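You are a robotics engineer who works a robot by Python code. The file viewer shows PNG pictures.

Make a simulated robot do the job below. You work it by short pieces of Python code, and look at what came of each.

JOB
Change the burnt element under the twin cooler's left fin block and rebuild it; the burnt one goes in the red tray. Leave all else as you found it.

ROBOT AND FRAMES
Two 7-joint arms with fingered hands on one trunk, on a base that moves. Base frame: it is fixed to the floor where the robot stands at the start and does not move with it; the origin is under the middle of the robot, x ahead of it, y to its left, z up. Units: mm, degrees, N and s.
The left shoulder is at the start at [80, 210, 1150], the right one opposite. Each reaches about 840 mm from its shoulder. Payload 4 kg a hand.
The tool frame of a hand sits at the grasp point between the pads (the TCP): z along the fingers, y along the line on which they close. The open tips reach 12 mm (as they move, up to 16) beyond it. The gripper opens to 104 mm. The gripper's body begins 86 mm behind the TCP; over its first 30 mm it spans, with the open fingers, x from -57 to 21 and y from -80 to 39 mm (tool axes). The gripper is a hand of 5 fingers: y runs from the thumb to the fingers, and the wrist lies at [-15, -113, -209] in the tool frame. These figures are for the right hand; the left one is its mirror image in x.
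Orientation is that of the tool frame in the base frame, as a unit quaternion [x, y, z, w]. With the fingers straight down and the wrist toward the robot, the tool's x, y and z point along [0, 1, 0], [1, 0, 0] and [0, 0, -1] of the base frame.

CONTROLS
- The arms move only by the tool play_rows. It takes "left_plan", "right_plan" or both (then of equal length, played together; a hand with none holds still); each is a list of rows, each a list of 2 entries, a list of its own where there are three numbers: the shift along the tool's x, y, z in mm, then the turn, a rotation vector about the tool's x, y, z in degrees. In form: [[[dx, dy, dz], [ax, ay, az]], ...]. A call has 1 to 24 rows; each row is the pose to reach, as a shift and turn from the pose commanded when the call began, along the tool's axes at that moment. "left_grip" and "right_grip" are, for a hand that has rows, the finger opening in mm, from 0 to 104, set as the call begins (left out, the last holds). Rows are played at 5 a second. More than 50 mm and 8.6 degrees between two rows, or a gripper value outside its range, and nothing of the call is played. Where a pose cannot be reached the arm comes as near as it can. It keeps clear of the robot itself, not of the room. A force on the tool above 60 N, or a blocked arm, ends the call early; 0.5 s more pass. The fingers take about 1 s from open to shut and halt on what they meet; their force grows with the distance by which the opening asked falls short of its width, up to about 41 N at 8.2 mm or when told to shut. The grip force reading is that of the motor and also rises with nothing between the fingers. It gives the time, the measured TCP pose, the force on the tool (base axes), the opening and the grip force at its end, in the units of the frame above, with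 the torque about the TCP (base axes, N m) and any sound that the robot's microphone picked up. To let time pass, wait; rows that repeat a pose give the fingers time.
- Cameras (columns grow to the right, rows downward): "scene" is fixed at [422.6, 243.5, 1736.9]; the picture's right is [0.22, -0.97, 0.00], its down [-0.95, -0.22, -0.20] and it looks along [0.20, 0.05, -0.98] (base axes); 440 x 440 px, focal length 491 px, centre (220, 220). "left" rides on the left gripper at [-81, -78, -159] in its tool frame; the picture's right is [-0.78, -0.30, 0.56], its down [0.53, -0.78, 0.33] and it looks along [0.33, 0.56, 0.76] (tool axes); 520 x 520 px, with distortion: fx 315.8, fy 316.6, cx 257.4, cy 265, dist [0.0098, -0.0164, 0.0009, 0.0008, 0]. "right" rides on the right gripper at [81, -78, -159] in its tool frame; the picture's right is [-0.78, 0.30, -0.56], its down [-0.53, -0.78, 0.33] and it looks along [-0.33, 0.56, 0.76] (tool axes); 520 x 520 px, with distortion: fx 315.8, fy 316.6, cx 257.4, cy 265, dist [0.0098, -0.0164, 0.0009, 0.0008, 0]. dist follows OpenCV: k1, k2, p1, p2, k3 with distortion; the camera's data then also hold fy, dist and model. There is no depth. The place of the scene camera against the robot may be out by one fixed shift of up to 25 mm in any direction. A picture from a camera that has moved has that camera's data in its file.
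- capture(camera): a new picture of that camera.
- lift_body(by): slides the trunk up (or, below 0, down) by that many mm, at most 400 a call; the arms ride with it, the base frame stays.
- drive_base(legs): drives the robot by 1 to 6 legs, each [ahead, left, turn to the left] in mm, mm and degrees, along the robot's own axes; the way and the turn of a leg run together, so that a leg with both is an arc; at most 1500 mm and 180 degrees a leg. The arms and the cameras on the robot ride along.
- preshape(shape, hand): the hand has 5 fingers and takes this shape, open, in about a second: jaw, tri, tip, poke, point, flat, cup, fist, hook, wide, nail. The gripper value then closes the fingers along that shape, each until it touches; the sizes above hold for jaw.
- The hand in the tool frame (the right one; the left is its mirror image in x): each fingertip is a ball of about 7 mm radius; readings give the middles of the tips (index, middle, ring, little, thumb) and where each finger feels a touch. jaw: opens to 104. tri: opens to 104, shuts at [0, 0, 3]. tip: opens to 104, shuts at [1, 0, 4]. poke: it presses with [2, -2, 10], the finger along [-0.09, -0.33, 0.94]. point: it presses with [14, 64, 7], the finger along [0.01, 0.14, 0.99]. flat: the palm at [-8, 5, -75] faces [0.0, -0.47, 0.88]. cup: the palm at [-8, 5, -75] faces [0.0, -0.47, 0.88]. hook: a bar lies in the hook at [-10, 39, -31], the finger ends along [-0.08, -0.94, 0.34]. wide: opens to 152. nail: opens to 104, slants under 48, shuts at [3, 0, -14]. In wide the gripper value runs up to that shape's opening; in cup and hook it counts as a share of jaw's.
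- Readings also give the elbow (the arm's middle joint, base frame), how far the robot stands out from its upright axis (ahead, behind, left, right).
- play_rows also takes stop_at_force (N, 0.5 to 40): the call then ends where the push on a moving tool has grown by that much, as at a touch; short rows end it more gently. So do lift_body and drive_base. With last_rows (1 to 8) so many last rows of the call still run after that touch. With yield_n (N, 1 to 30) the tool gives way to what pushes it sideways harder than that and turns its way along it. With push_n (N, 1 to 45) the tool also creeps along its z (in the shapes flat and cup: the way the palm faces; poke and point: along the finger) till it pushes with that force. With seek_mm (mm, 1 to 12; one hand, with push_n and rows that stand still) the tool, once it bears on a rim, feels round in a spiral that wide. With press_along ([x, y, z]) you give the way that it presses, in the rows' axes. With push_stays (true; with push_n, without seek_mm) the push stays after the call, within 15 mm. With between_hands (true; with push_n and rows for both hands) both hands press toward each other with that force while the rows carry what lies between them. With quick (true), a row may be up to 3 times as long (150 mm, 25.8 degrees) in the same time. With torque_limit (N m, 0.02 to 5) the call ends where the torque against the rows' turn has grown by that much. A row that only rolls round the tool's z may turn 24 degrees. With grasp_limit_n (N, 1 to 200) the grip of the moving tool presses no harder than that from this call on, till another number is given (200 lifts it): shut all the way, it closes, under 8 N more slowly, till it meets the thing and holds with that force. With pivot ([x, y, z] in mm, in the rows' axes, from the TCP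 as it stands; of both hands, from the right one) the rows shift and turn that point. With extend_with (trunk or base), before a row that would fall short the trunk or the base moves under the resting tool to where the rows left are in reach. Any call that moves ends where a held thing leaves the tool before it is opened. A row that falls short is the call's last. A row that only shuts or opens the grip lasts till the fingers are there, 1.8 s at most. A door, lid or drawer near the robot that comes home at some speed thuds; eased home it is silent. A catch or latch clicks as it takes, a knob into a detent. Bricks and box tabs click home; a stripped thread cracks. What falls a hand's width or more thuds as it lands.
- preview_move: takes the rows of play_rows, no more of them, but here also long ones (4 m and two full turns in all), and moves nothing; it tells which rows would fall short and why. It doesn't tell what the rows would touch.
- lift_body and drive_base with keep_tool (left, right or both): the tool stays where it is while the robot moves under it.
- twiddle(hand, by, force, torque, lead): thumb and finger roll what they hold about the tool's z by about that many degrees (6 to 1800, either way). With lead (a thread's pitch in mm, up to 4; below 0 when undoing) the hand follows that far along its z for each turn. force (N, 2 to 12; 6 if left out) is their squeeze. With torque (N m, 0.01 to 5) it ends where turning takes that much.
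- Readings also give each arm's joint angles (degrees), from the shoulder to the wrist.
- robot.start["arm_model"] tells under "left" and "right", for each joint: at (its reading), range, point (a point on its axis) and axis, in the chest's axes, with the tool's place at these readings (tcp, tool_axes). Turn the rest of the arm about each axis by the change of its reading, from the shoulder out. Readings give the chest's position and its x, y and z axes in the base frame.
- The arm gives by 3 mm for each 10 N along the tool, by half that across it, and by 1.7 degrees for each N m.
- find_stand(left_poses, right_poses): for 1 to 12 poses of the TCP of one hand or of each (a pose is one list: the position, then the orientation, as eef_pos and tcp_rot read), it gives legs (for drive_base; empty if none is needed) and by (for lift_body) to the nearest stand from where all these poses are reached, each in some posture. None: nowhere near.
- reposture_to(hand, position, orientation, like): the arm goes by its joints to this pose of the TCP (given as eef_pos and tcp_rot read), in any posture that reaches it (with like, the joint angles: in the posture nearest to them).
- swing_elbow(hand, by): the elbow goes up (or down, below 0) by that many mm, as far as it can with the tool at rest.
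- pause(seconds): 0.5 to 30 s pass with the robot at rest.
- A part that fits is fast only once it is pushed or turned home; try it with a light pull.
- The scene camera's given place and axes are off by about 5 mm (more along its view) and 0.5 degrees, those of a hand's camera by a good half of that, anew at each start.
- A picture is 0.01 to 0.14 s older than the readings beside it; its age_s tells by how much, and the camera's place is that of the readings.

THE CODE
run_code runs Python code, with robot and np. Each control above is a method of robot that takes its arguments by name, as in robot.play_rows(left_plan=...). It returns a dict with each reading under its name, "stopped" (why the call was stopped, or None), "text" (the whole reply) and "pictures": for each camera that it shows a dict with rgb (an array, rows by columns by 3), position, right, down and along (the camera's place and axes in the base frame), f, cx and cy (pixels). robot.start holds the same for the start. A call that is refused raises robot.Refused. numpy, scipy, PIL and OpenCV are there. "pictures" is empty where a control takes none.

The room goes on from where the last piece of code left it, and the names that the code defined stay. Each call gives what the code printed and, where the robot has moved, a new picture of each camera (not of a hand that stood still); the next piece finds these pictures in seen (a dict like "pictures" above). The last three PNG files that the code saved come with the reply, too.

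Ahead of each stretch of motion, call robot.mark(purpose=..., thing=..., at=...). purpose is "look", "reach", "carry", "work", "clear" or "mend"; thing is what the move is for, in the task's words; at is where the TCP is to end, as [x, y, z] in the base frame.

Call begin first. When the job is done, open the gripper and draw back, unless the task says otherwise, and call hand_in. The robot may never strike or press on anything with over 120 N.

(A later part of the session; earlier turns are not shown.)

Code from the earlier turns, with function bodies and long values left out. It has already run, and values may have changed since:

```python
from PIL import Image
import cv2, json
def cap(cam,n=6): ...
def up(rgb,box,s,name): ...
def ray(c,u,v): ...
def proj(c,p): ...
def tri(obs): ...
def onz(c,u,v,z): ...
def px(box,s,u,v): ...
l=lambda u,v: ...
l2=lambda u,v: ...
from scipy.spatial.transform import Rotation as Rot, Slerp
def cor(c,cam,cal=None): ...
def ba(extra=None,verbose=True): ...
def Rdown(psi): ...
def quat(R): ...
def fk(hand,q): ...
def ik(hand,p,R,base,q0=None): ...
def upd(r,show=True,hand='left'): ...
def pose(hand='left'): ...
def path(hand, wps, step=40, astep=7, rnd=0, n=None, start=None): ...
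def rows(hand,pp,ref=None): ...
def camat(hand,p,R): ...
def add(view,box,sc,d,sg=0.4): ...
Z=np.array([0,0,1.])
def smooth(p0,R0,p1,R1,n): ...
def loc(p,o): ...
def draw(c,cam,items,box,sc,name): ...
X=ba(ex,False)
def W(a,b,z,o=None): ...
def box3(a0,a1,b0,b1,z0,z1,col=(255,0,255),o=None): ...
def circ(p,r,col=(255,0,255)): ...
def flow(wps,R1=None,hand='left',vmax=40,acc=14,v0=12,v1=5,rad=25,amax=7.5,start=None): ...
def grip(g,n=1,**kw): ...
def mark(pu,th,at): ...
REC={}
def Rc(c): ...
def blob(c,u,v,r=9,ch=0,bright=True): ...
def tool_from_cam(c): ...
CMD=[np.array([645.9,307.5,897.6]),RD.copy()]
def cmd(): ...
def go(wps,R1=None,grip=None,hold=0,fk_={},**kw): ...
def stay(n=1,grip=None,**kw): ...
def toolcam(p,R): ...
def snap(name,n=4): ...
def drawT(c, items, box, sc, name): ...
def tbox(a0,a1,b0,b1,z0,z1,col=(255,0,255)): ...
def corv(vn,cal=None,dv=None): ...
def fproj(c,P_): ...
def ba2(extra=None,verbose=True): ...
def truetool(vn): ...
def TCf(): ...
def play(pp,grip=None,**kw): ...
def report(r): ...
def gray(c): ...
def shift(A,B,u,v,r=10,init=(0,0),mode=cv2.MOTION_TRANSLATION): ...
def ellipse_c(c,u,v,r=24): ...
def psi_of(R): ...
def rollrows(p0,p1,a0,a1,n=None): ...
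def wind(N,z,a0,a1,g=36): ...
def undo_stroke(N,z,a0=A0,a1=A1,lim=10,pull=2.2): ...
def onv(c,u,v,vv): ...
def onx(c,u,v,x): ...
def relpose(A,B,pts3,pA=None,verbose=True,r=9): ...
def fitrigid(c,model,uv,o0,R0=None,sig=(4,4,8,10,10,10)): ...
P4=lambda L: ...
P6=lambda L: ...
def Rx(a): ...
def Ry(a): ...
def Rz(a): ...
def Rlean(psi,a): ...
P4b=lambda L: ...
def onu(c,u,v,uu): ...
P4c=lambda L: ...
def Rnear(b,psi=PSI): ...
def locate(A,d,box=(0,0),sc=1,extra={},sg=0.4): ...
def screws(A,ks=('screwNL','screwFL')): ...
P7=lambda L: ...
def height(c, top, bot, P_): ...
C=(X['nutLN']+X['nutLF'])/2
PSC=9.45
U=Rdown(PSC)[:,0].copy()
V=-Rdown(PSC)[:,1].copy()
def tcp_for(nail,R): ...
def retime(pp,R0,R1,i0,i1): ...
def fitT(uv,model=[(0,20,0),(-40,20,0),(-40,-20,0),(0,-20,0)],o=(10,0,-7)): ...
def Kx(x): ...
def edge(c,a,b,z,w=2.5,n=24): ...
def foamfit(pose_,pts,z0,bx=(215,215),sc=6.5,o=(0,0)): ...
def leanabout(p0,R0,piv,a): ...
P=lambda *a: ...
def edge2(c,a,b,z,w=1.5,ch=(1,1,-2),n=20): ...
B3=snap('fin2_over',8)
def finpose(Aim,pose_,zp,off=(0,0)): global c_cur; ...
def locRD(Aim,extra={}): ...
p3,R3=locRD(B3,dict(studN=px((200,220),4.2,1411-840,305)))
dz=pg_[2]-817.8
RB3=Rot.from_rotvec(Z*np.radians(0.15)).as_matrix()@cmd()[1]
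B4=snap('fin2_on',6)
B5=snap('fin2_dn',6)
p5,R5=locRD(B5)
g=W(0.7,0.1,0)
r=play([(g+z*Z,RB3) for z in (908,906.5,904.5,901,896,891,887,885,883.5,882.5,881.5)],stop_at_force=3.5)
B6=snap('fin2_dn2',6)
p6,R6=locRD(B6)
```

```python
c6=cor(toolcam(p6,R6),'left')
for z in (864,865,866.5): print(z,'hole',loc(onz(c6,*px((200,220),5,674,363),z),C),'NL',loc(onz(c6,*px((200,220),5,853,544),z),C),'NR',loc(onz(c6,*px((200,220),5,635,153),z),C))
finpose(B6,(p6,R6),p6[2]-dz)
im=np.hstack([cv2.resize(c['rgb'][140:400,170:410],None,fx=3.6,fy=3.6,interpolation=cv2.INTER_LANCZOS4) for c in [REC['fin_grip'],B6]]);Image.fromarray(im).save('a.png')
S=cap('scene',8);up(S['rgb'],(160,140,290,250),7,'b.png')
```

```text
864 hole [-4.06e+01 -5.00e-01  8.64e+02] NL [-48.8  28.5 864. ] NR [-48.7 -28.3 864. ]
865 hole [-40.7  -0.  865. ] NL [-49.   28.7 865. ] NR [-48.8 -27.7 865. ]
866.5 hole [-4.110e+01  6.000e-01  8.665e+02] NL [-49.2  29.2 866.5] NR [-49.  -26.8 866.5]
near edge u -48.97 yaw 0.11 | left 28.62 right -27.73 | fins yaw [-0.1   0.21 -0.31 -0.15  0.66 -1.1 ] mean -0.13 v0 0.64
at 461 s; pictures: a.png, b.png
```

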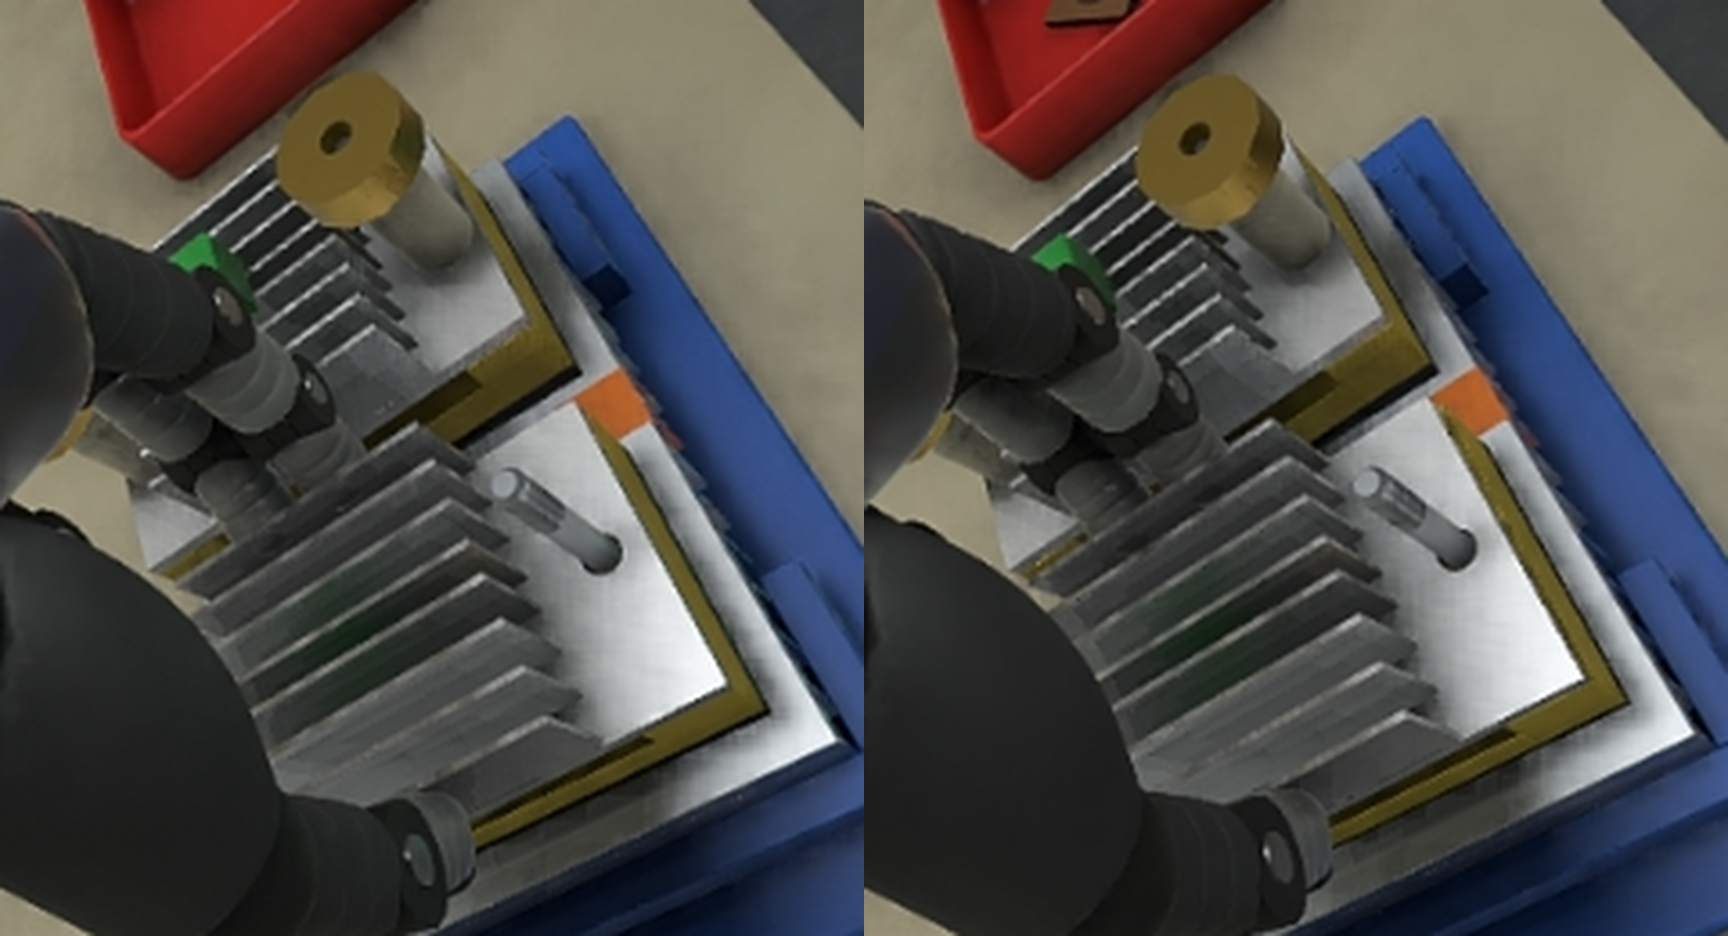

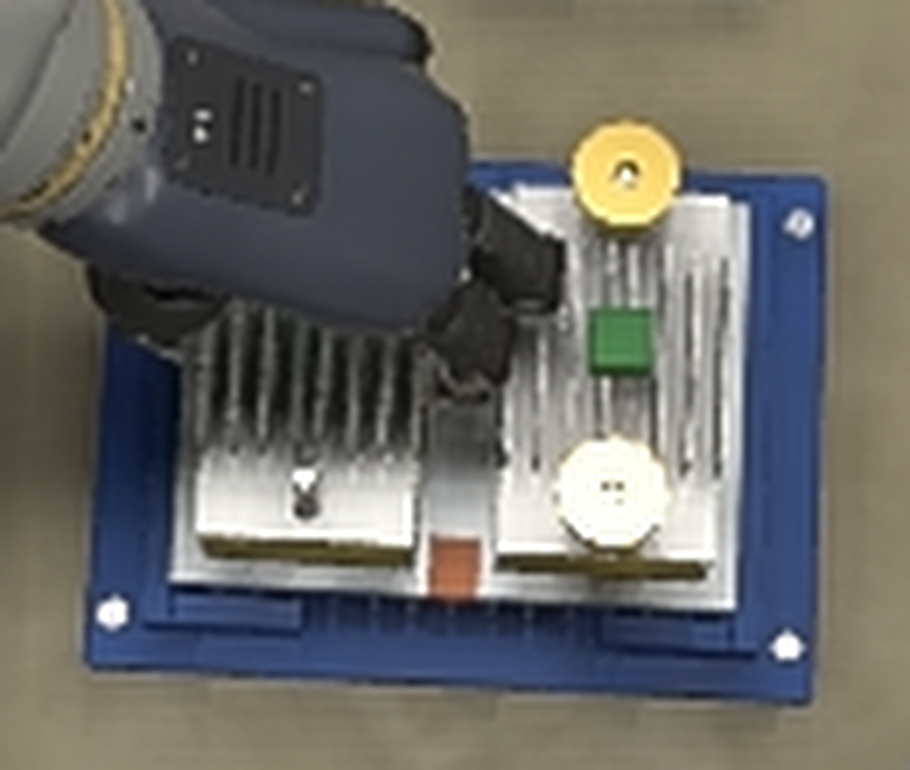

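```python
CMD[0]=p6.copy();p0=cmd()[0]
mark('clear','fin block',p0+25*Z+2*V)
r=play([(p0+0.5*V,RB3)]*2+[(p0+d*Z+k*V,RB3) for d,k in ((3,1.2),(10,1.8),(21,2))],grip=58)
B7=snap('fin2_rel',6)
p7,R7=locRD(B7)
up(B7['rgb'],(200,220,400,420),5,'a.png')
```

```text
t 463.4 stop=None cmd [645.7 311.6 906.7] meas-cmd [-0.3 -1.  -1.5] rot [ 0.22  0.13 -0.21] F [0.5, 0.2, 0.3] T [-0.02, 0.0, -0.02] gap 59.9 gf 0.0
rms 0.11 true [-1.000e-01  2.000e+00  9.062e+02] true-cmd [ 0.06 -0.79 -0.52] [ 0.28  0.16 -0.18]
at 463 s; pictures: scene, left, a.png
```

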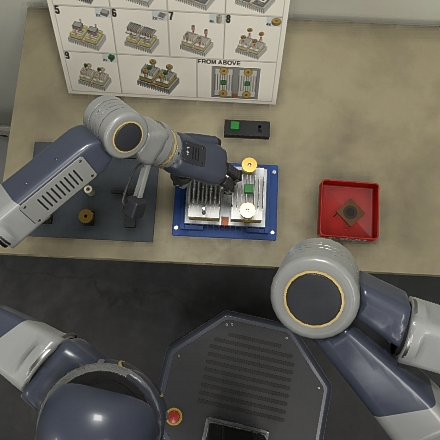

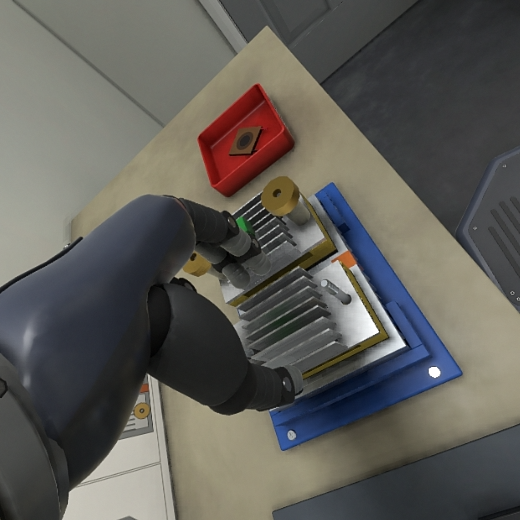

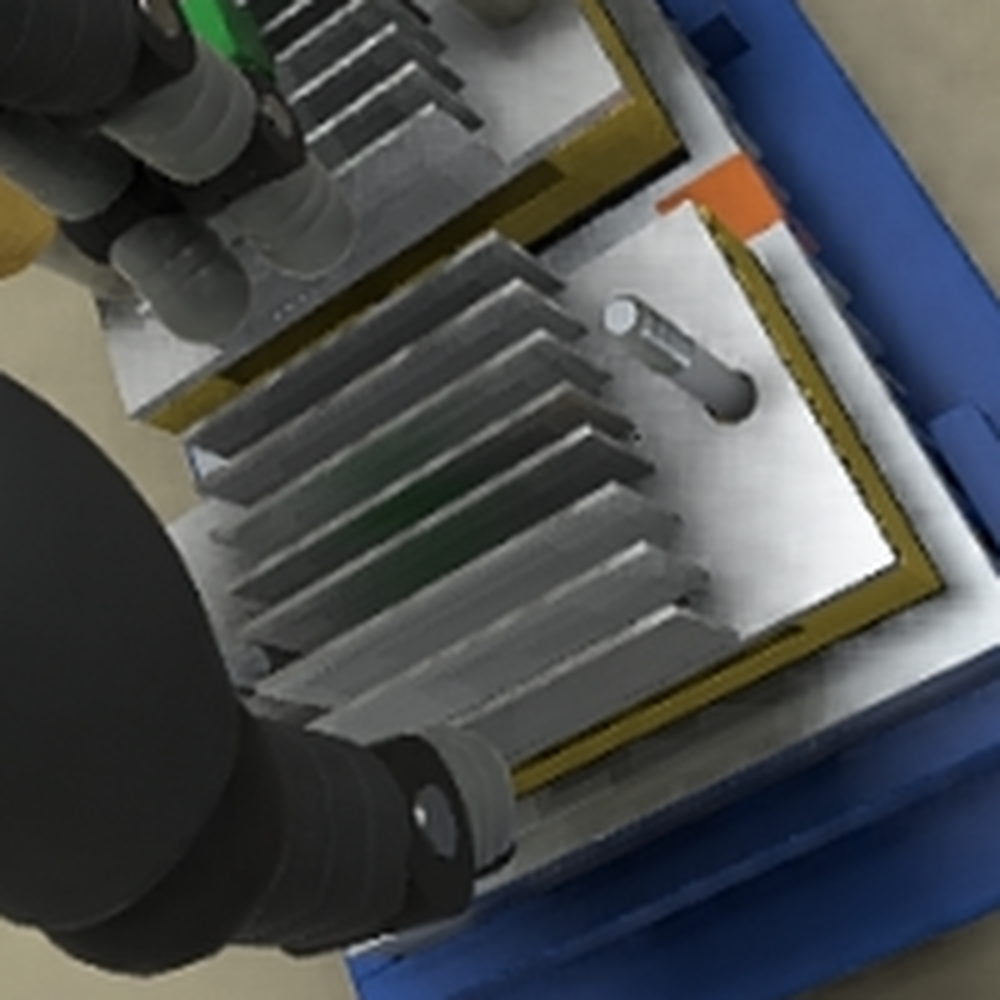

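```python
c7=cor(toolcam(p7,R7),'left')
print([loc(onz(c7,*px((200,220),5,*a),864),C) for a in [(692,199),(899,559),(730,397)]])
CMD[0]=p7.copy()
RD=Rdown(PSC)
TSF=W(81.4,222.0,830.8);h=TSF+28*Z
mark('reach','far sleeve',TSF)
r=go([W(4,25,914),W(70,195,890),h],RD,fk_=dict(rad=18,v0=12,v1=6,vmax=40))
r=upd(robot.preshape(shape='tip',hand='left'),False)
A=snap('slF2_hov',6);up(A['rgb'],(0,0,520,520),2,'a.png')
```

```text
[array([-49.3, -27.7, 864. ]), array([-49.5,  28.3, 864. ]), array([-4.09e+01,  1.00e-01,  8.64e+02])]
t 465.7 stop=None cmd [690.  541.2 858.8] meas-cmd [ 1.4  0.  -0.8] rot [ 0.21  0.25 -0.16] F [-0.8, 0.6, -0.6] T [-0.01, 0.0, 0.0] gap 59.7 gf 0.0
at 467 s; pictures: scene, left, a.png
```

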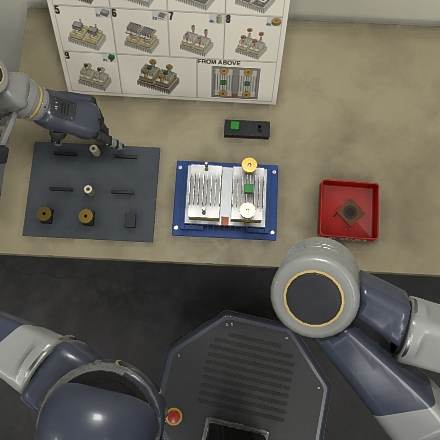

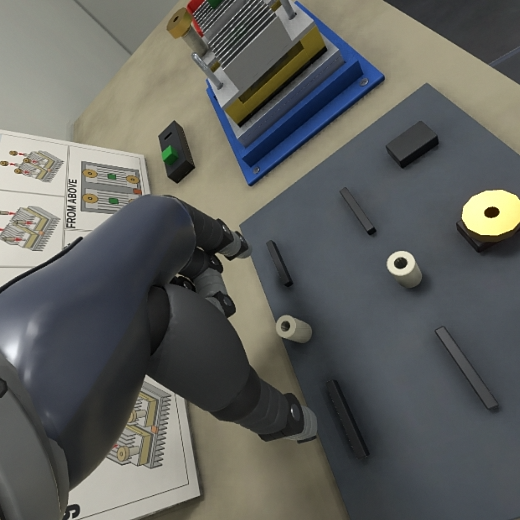

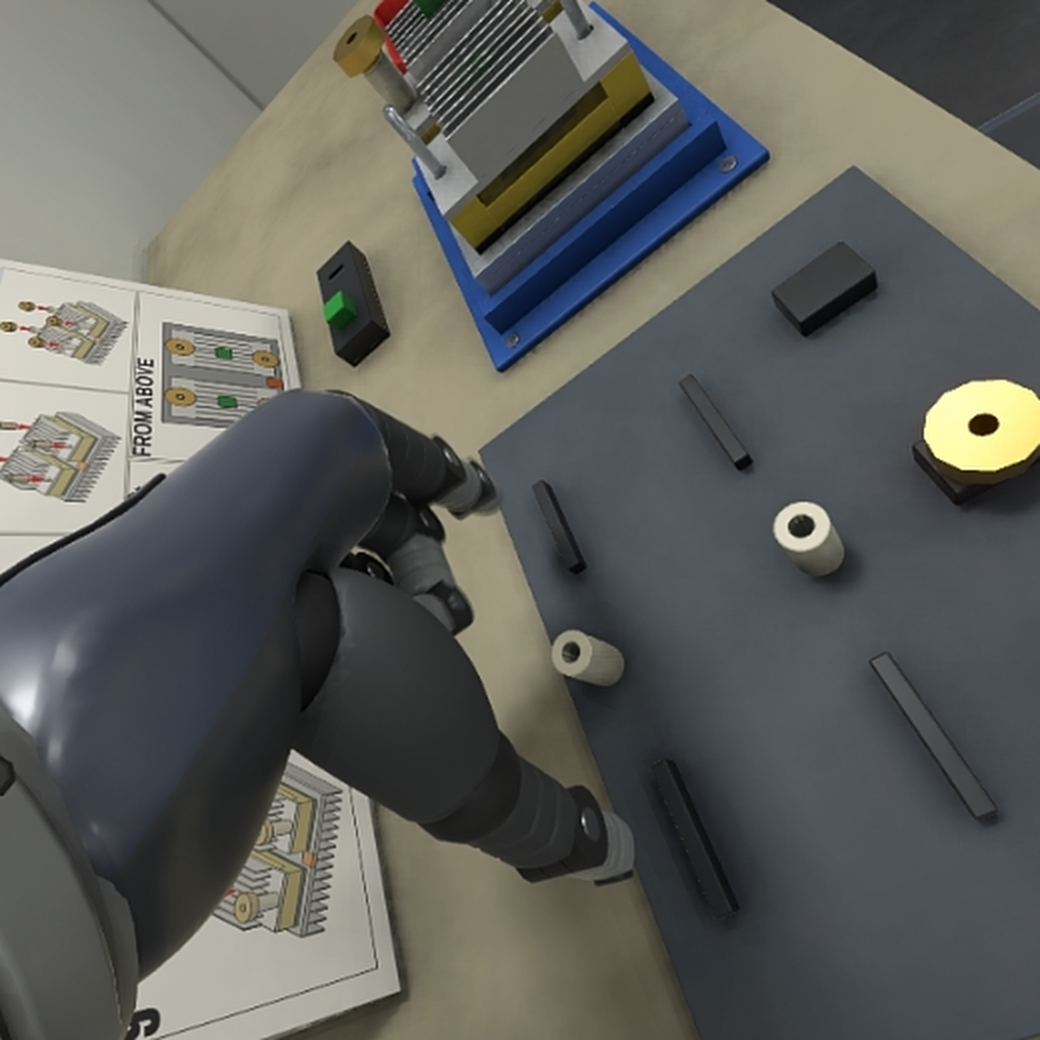

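```python
ex=screws(A)
pA,RA=locate(A,dict(matNR=(854,166),matFR=(480,452),studF=(388,109)),(0,0),2,extra=ex)
ca=cor(toolcam(pA,RA),'left')
print('slF',loc(onz(ca,285.2,326,833.2),C),'slN',loc(onz(ca,400.4,262.3,833.2),C),'nutN',loc(onz(ca,*blob(A,491.8,212,r=10,bright=False),829.5),C))
up(A['rgb'],(200,0,350,150),6.5,'a.png')
draw(dict(toolcam(pA,RA),rgb=A['rgb']),'left',[circ(W(81.4,222,833.2),7.5),circ(W(81.4,222,804.2),7.5)],(260,300,330,360),14,'b.png')
```

```text
rms 0.96 true [ 81.5 221.5 860. ] true-cmd [ 0.15 -0.47  1.22] [ 0.17  0.09 -0.11]
slF [ 81.5 221.1 833.2] slN [4.000e-01 2.228e+02 8.332e+02] nutN [-50.9 222.3 829.5]
at 467 s; pictures: a.png, b.png
```

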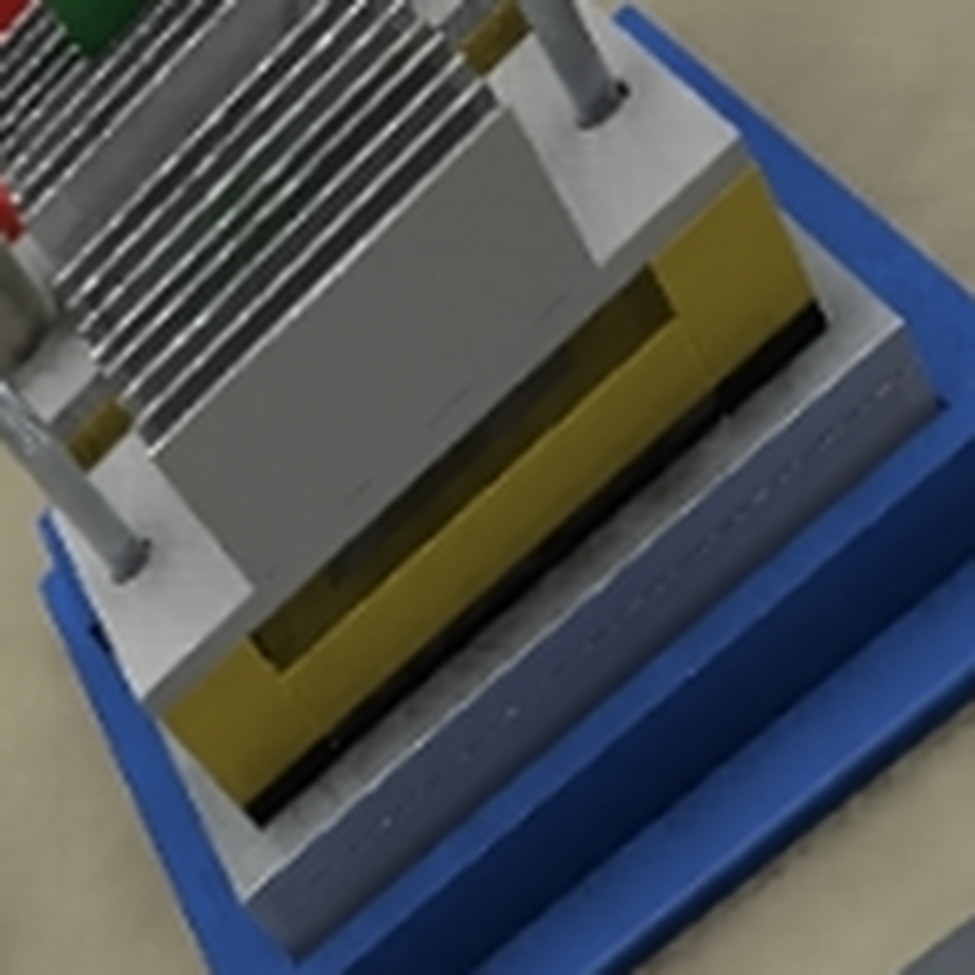

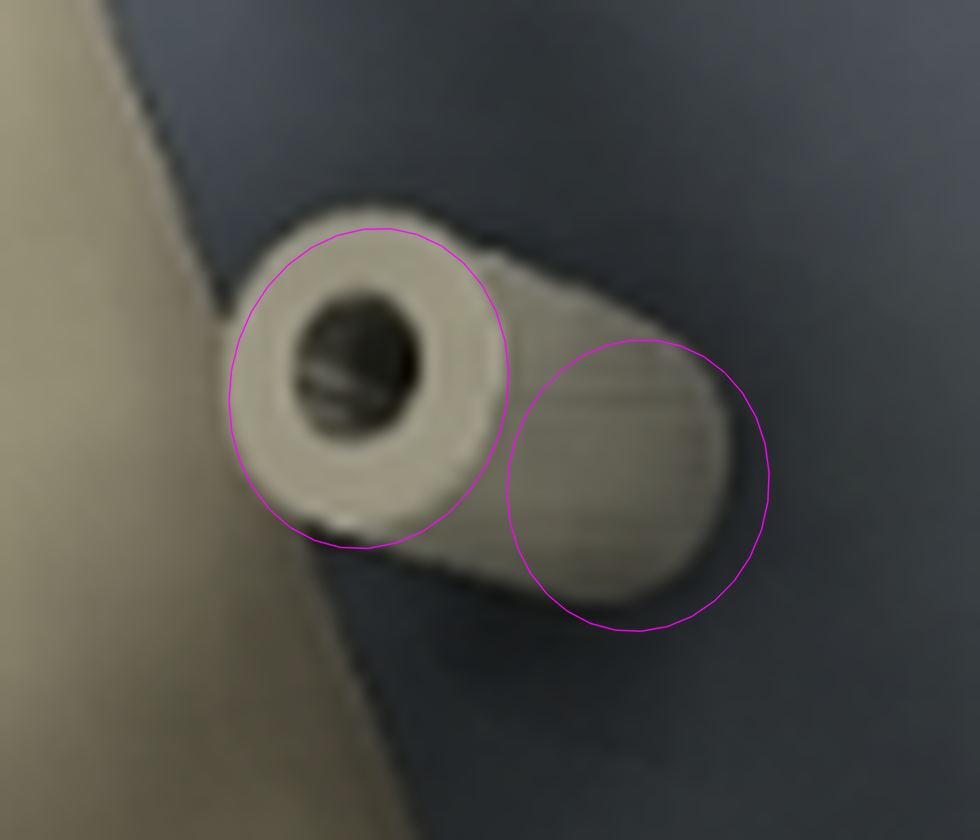

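```python
print(REC['slF_grip']['tips'][0],REC['slF_grip']['tips'][4],REC['slN_grip']['tips'][0],REC['slN_grip']['tips'][4])
CMD[0],CMD[1]=pA.copy(),RA.copy()
TSF=W(81.5,221.0,830.5)
r=play([(TSF+d*Z+(pA-TSF)*[1,1,0]*k,RD) for d,k in ((27,.5),(23,0),(17,0),(10,0),(4,0),(0,0))],grip=26)
print(r['left_fingertips'])
B=snap('slF2_open',6)
cb=cor(toolcam(*cmd()),'left')
drawT(B,[([np.array([7.5*np.cos(t),7.5*np.sin(t),-2.7]) for t in np.linspace(0,6.29,40)],(255,0,255)),(np.array([0,0,-2.7]),(0,255,0))],(220,260,320,360),10,'a.png')
```

```text
[-1.1, 11.6, 4.8] [0.0, -11.9, 4.3] [-0.7, 10.4, 4.9] [0.2, -12.7, 2.3]
t 470.5 stop=None cmd [690.3 540.2 830.5] meas-cmd [-0.5  1.1 -0.3] rot [ 0.22  0.13 -0.16] F [0.0, -0.1, 0.4] T [-0.01, 0.02, 0.03] gap 28.5 gf 10.9
[[-0.8, 15.6, 3.3], [9.2, -3.7, -48.4], [24.9, -7.1, -56.8], [37.5, -7.9, -62.6], [-1.2, -18.2, 2.4]]
at 470 s; pictures: scene, left, a.png
```

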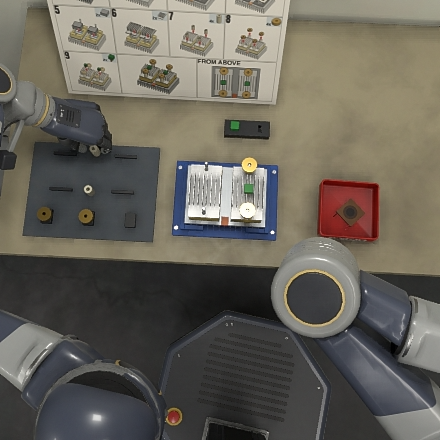

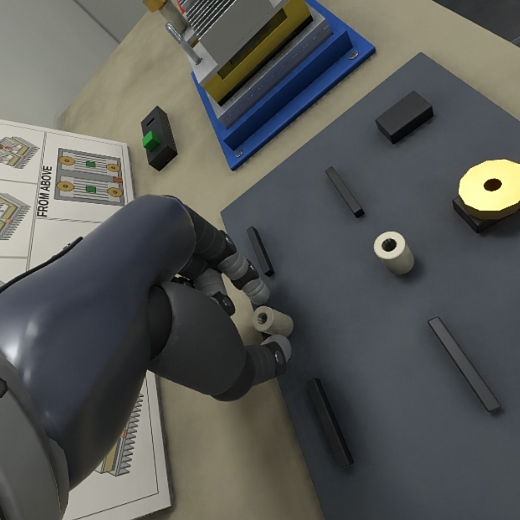

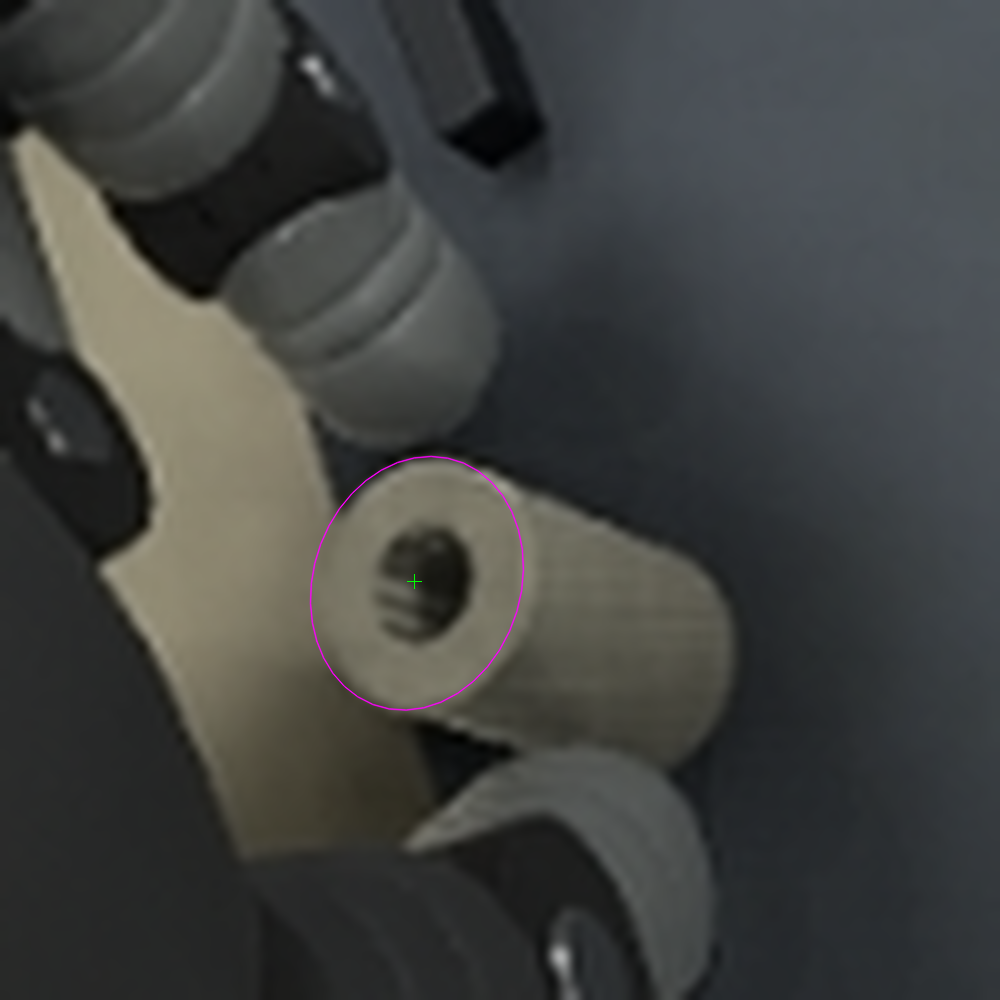

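```python
r=stay(4,grip=0,grasp_limit_n=6)
print(r['left_fingertips'],r.get('left_touch'))
B2=snap('slF2_grip',6)
p0=cmd()[0]
mark('carry','far sleeve',W(41.1,0.2,891))
r=play([(p0+d*Z,RD) for d in (2,6,13)])
print(r['left_fingertips'],r.get('left_touch'))
B3=snap('slF2_up',6)
im=np.hstack([cv2.resize(c['rgb'][280:360,235:315],None,fx=7,fy=7,interpolation=cv2.INTER_LANCZOS4) for c in [B,B2,B3]]);Image.fromarray(im).save('a.png')
```

```text
t 472.1 stop=None cmd [690.3 540.2 830.5] meas-cmd [-0.3  0.9  0.1] rot [ 0.22  0.13 -0.16] F [0.3, 0.0, 0.25] T [0.0, 0.01, -0.02] gap 5.2 gf 2.9
    {'left_touch': [[1.2, 7.1, 5.6], None, None, None, [1.9, -7.1, 3.8]]}
[[-0.9, 12.9, 5.1], [8.6, -3.0, -52.8], [25.2, -6.8, -60.0], [35.9, -6.8, -66.4], [0.4, -13.3, 4.5]] [[1.2, 7.1, 5.6], None, None, None, [1.9, -7.1, 3.8]]
t 473.1 stop=None cmd [690.3 540.2 843.5] meas-cmd [-0.6  1.7  0.2] rot [ 0.22  0.13 -0.16] F [-0.1, -0.2, -0.3] T [-0.01, 0.0, -0.02] gap 5.4 gf 2.8
    {'left_touch': [[0.4, 7.6, 5.1], None, None, None, [2.9, -6.9, 4.3]]}
[[-1.2, 11.0, 4.5], [8.6, -3.0, -52.8], [25.2, -6.8, -60.0], [35.9, -6.8, -66.4], [0.4, -13.3, 4.5]] [[0.4, 7.6, 5.1], None, None, None, [2.9, -6.9, 4.3]]
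at 473 s; pictures: scene, left, a.png
```

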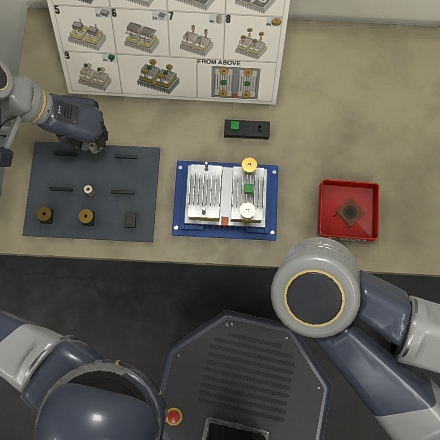

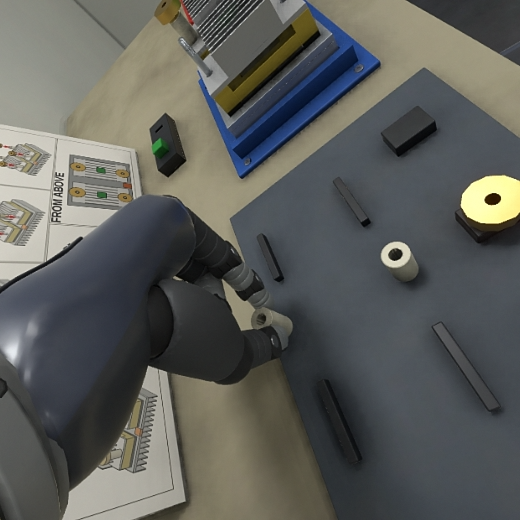

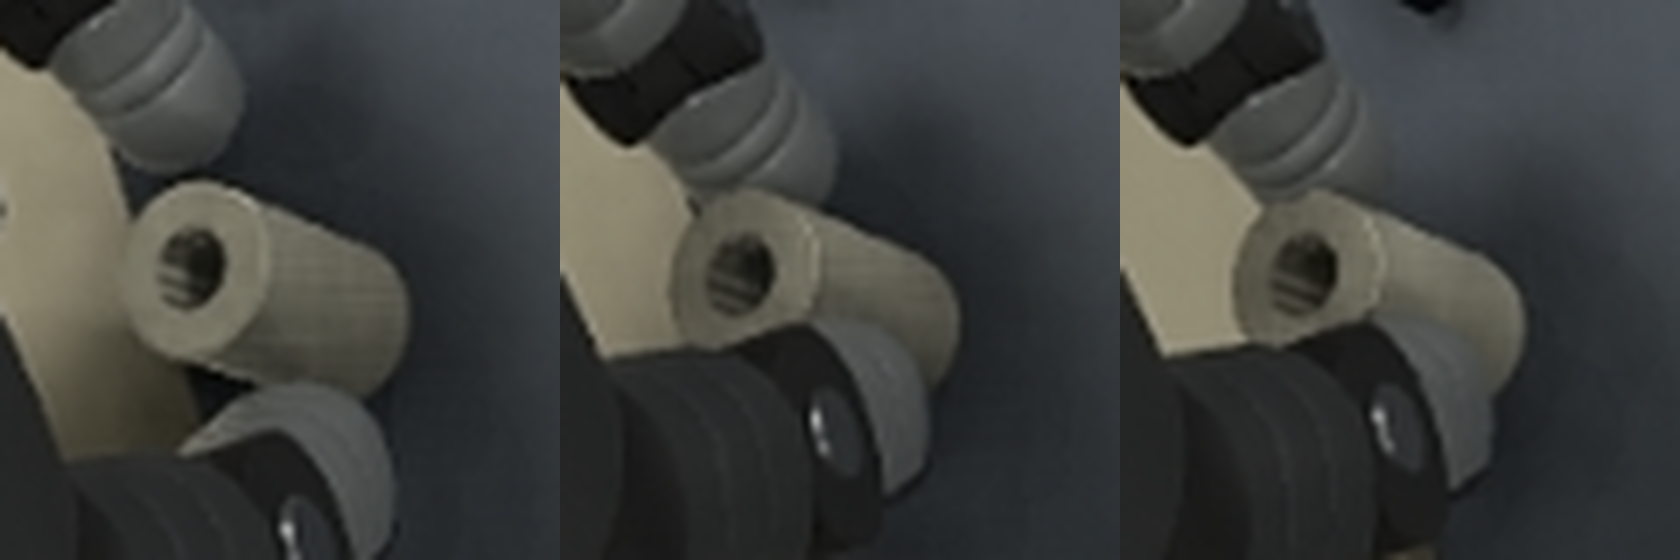

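```python
p0=cmd()[0];hv=W(41.1,0.2,930)
pp=flow([p0+40*Z,W(50,60,942),W(41.1,0.2,942),hv],RD,start=cmd(),vmax=36,acc=12,v0=9,v1=4,rad=16)
print([loc(a[0],C).tolist() for a in pp])
r=play(pp)
print(r['left_fingertips'],r.get('left_touch'))
B4=snap('slF2_over',8)
up(B4['rgb'],(235,270,345,380),9,'a.png')
```

```text
[[81.5, 221.0, 857.5], [80.5, 215.6, 880.2], [76.1, 193.3, 893.5], [70.5, 164.7, 903.9], [64.3, 133.1, 915.4], [58.1, 101.5, 926.9], [52.5, 72.9, 937.3], [48.1, 47.0, 941.5], [44.1, 20.6, 942.0], [41.3, 1.4, 938.9], [41.1, 0.2, 930.0]]
t 475.7 stop=None cmd [686.7 315.8 930. ] meas-cmd [-1.1  0.6 -1. ] rot [-0.36  0.2  -0.16] F [0.0, -0.5, -0.6] T [0.02, 0.0, 0.02] gap 5.5 gf 2.9
    {'left_touch': [[1.0, 6.8, 5.1], None, None, None, [0.6, -7.6, 4.3]]}
[[-1.2, 11.0, 4.5], [8.6, -3.0, -52.8], [25.2, -6.8, -60.0], [35.9, -6.8, -66.4], [-0.6, -12.9, 4.2]] [[1.0, 6.8, 5.1], None, None, None, [0.6, -7.6, 4.3]]
at 476 s; pictures: scene, left, a.png
```

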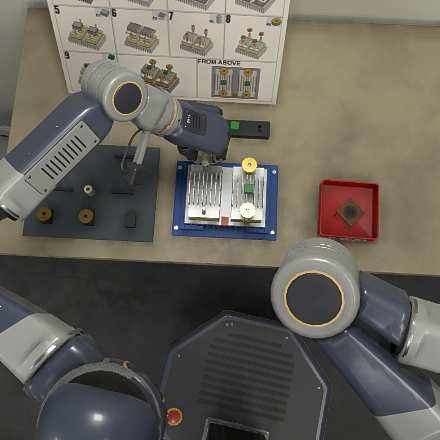

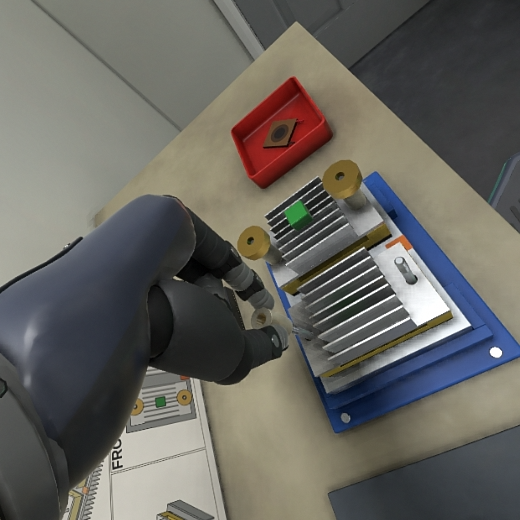

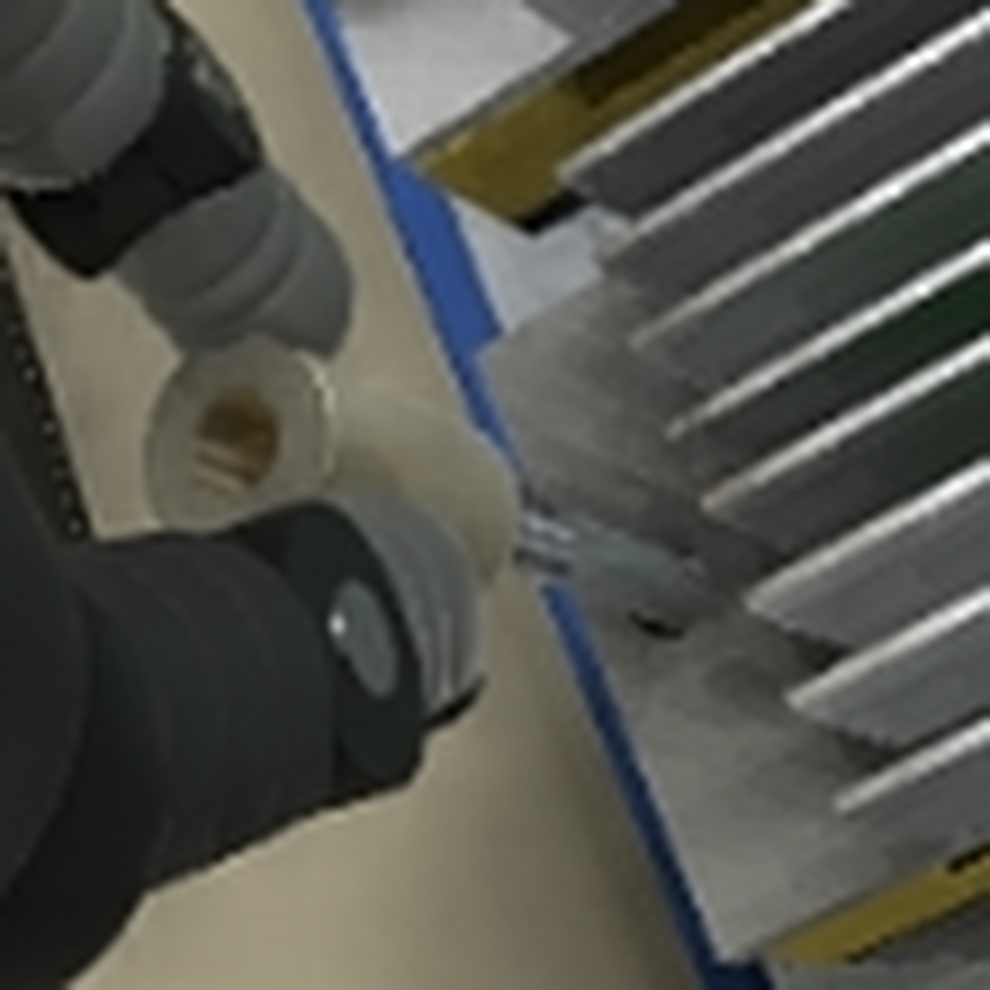

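```python
def sleeve_items(o,ax=np.array([0,0,1.]),L=28.5,r=7.5):
    e1=np.cross(ax,[0,1,0]);e1/=np.linalg.norm(e1);e2=np.cross(ax,e1)
    return [([o+ax*l+rr*(np.cos(t)*e1+np.sin(t)*e2) for t in np.linspace(0,6.29,40)],(255,0,255)) for l,rr in ((0,r),(0,3.5),(L,r))]
Bo=REC['slF2_open'];po,Ro=locate(Bo,{},extra=dict(screws(Bo),matNR=(421.5,52.5),matFR=(221,210.5)))
top=onz(cor(toolcam(po,Ro),'left'),262.0,317.8,833.2);print(loc(top,C));oT=(top-po)@Ro;axT=Ro.T@(-Z);print(oT,axT)
drawT(Bo,sleeve_items(oT,axT),(240,290,310,350),14,'a.png')
ex=screws(B4);c=cor(B4,'left')
for k in('nutRN','nutRF'): ex[k]=blob(B4,*proj(c,X[k]),r=5,bright=False)
ex['studN']=blob(B4,*proj(c,X['studN']),r=5,bright=False) if 0 else (398.3,260.5)
p4,R4=locate(B4,{},extra=ex)
it=[([p4+R4@q for q in a],col) for a,col in sleeve_items(oT+[0.5,0,0],axT)]+[circ(W(41.1,0.2,z),3,(0,255,0)) for z in (900,886,864.5)]
draw(dict(toolcam(p4,R4),rgb=B4['rgb']),'left',it,(240,290,330,350),11,'b.png')
print('bottom',loc(p4+R4@(oT+[0.5,0,0]+axT*28.5),C))
up(B4['rgb'],(380,245,430,295),12,'c.png')
```

```text
rms 0.76 true [ 81.8 221.9 832.1] true-cmd [0.13 0.9  1.61] [ 0.25  0.25 -0.2 ]
[ 82.  221.4 833.2]
[ 0.23210332  0.43152937 -1.09411732] [0.00365864 0.00503203 0.99998065]
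rms 0.17 true [ 40.2   1.2 929.3] true-cmd [-1.01  0.81 -0.74] [-0.18  0.14 -0.15]
bottom [4.100e+01 5.000e-01 9.019e+02]
at 476 s; pictures: a.png, b.png, c.png
```

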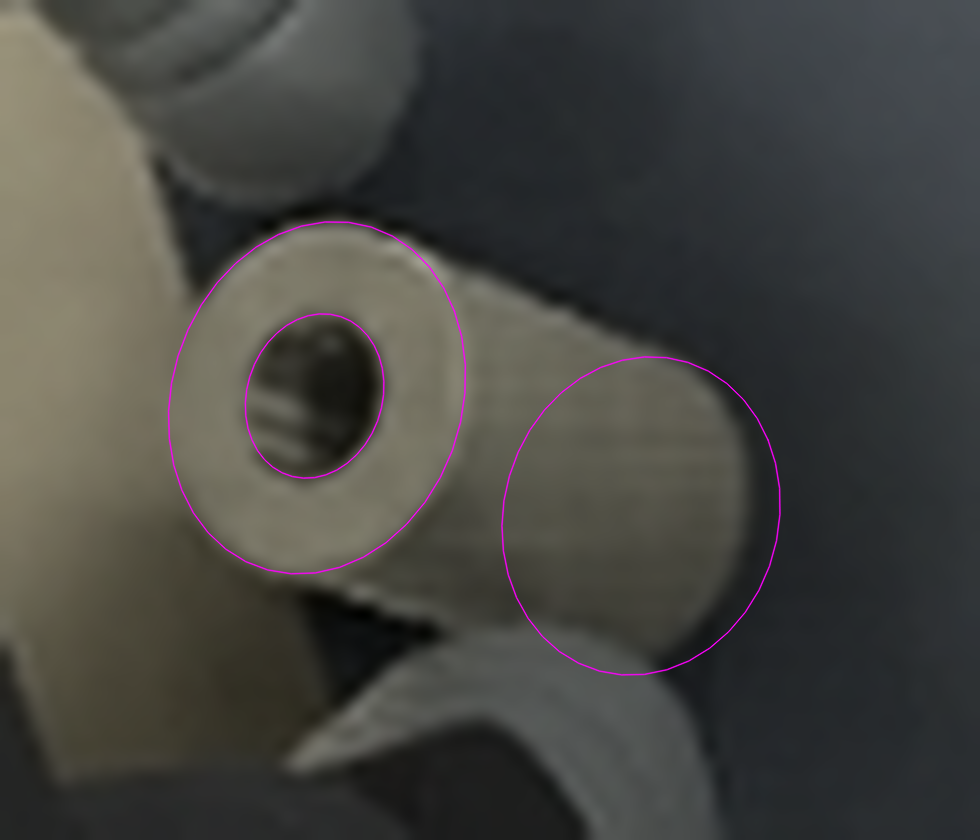

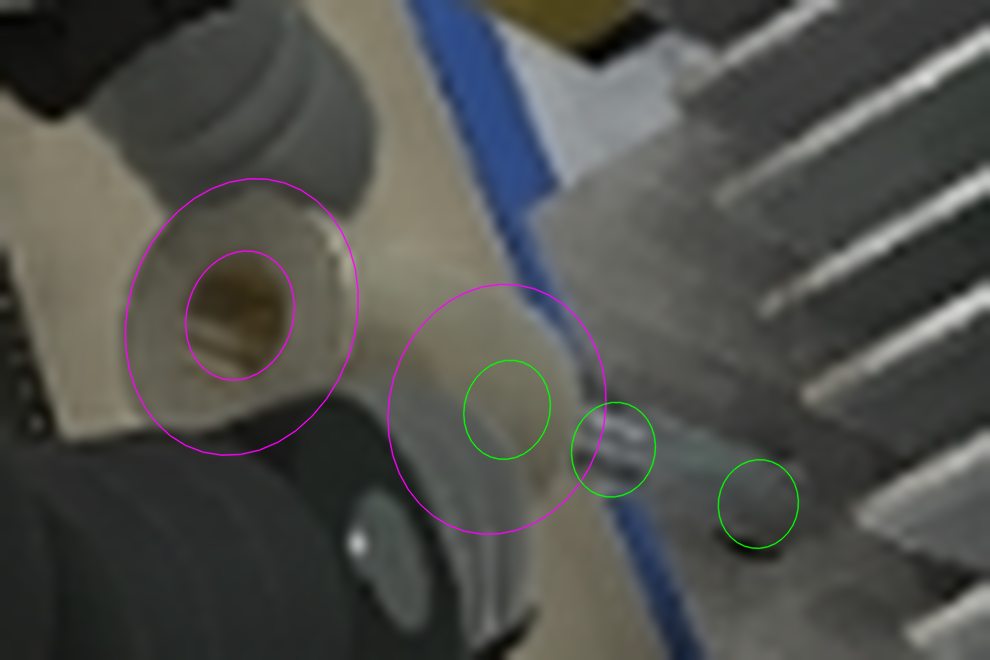

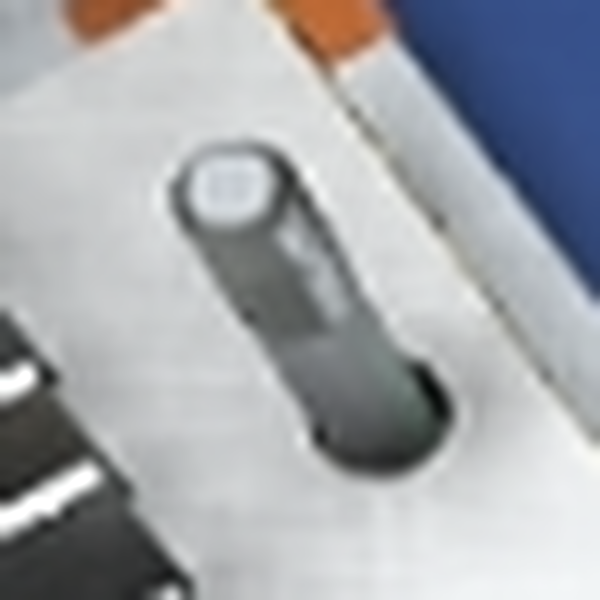

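```python
def ring(Aim,u,v,r):
    # centre of the dark bore by ellipse fit
    g=Aim['rgb'].astype(np.float32).mean(2);pts=[]
    for t in np.linspace(0,2*np.pi,36,endpoint=False):
        s=np.linspace(r*.45,r*1.6,30);P_=np.array([u,v])+s[:,None]*[np.cos(t),np.sin(t)]
        w=cv2.remap(g,P_[:,0].astype(np.float32)[None],P_[:,1].astype(np.float32)[None],cv2.INTER_CUBIC)[0];gr=np.gradient(w);i=gr.argmax()
        k=(gr>gr[i]*.6)&(np.abs(np.arange(30)-i)<6);pts.append(np.array([u,v])+(s*gr*k).sum()/(gr*k).sum()*np.array([np.cos(t),np.sin(t)]))
    e=cv2.fitEllipse(np.array(pts,np.float32));return np.array(e[0]),np.round(e[1],1)
views=[]
for k in ['foam2_hov','spc_hov','fin2_hov','slF2_hov','slF2_open']:
    views.append((k,cor(toolcam(*REC[k]['true']),'left')))
for nm,P0 in [('slN',W(0.2,223.3,832.5)),('slF',W(81.5,221.5,832.5))]:
    ob=[]
    for k,c in views:
        uv=proj(c,P0)
        if uv.max()>505 or (nm=='slN' and k=='spc_hov'): continue
        d=(P0-c['position'])@c['along'];ce,ax=ring(REC[k],*uv,3.3*316/d);ob.append((c,*ce));print(nm,k,uv.round(1),ce.round(1),ax)
    t=tri(ob);print(nm,loc(t[0],C),t[1])
print(loc(X['matNR'],C),loc(X['matFR'],C))
im=np.hstack([cv2.resize(REC[k]['rgb'][250:400,230:380],None,fx=5.5,fy=5.5,interpolation=cv2.INTER_LANCZOS4) for k in ['slF_hover','slF_grip']]);Image.fromarray(im).save('a.png')
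```

```text
slN foam2_hov [303.  211.7] [302.7 211.5] [ 6.7 10.5]
slN fin2_hov [399.5 399. ] [399.2 400.1] [13.1 15.5]
slN slF2_hov [401.5 263.2] [400.2 262.6] [11.6 13.4]
slN slF2_open [390.3 244.1] [388.6 244.6] [12.7 15.2]
slN [6.000e-01 2.233e+02 8.329e+02] [0.4, 0.5, 0.5, 0.4]
slF foam2_hov [239.  277.5] [239.  276.9] [5.  8.2]
slF spc_hov [399.2 339.7] [398.  338.8] [13.7 14.9]
slF fin2_hov [277.1 448.5] [276.8 449.2] [ 9.5 13.2]
slF slF2_hov [285.8 326.7] [284.9 325.7] [ 9.1 10.8]
slF slF2_open [263.3 317.7] [262.1 317.8] [ 9.2 12. ]
slF [ 81.7 221.2 832.7] [0.5, 0.3, 0.6, 0.4, 0.4]
[-89.9  97.2 805. ] [ 99.3  97.5 804.9]
at 476 s; pictures: a.png
```

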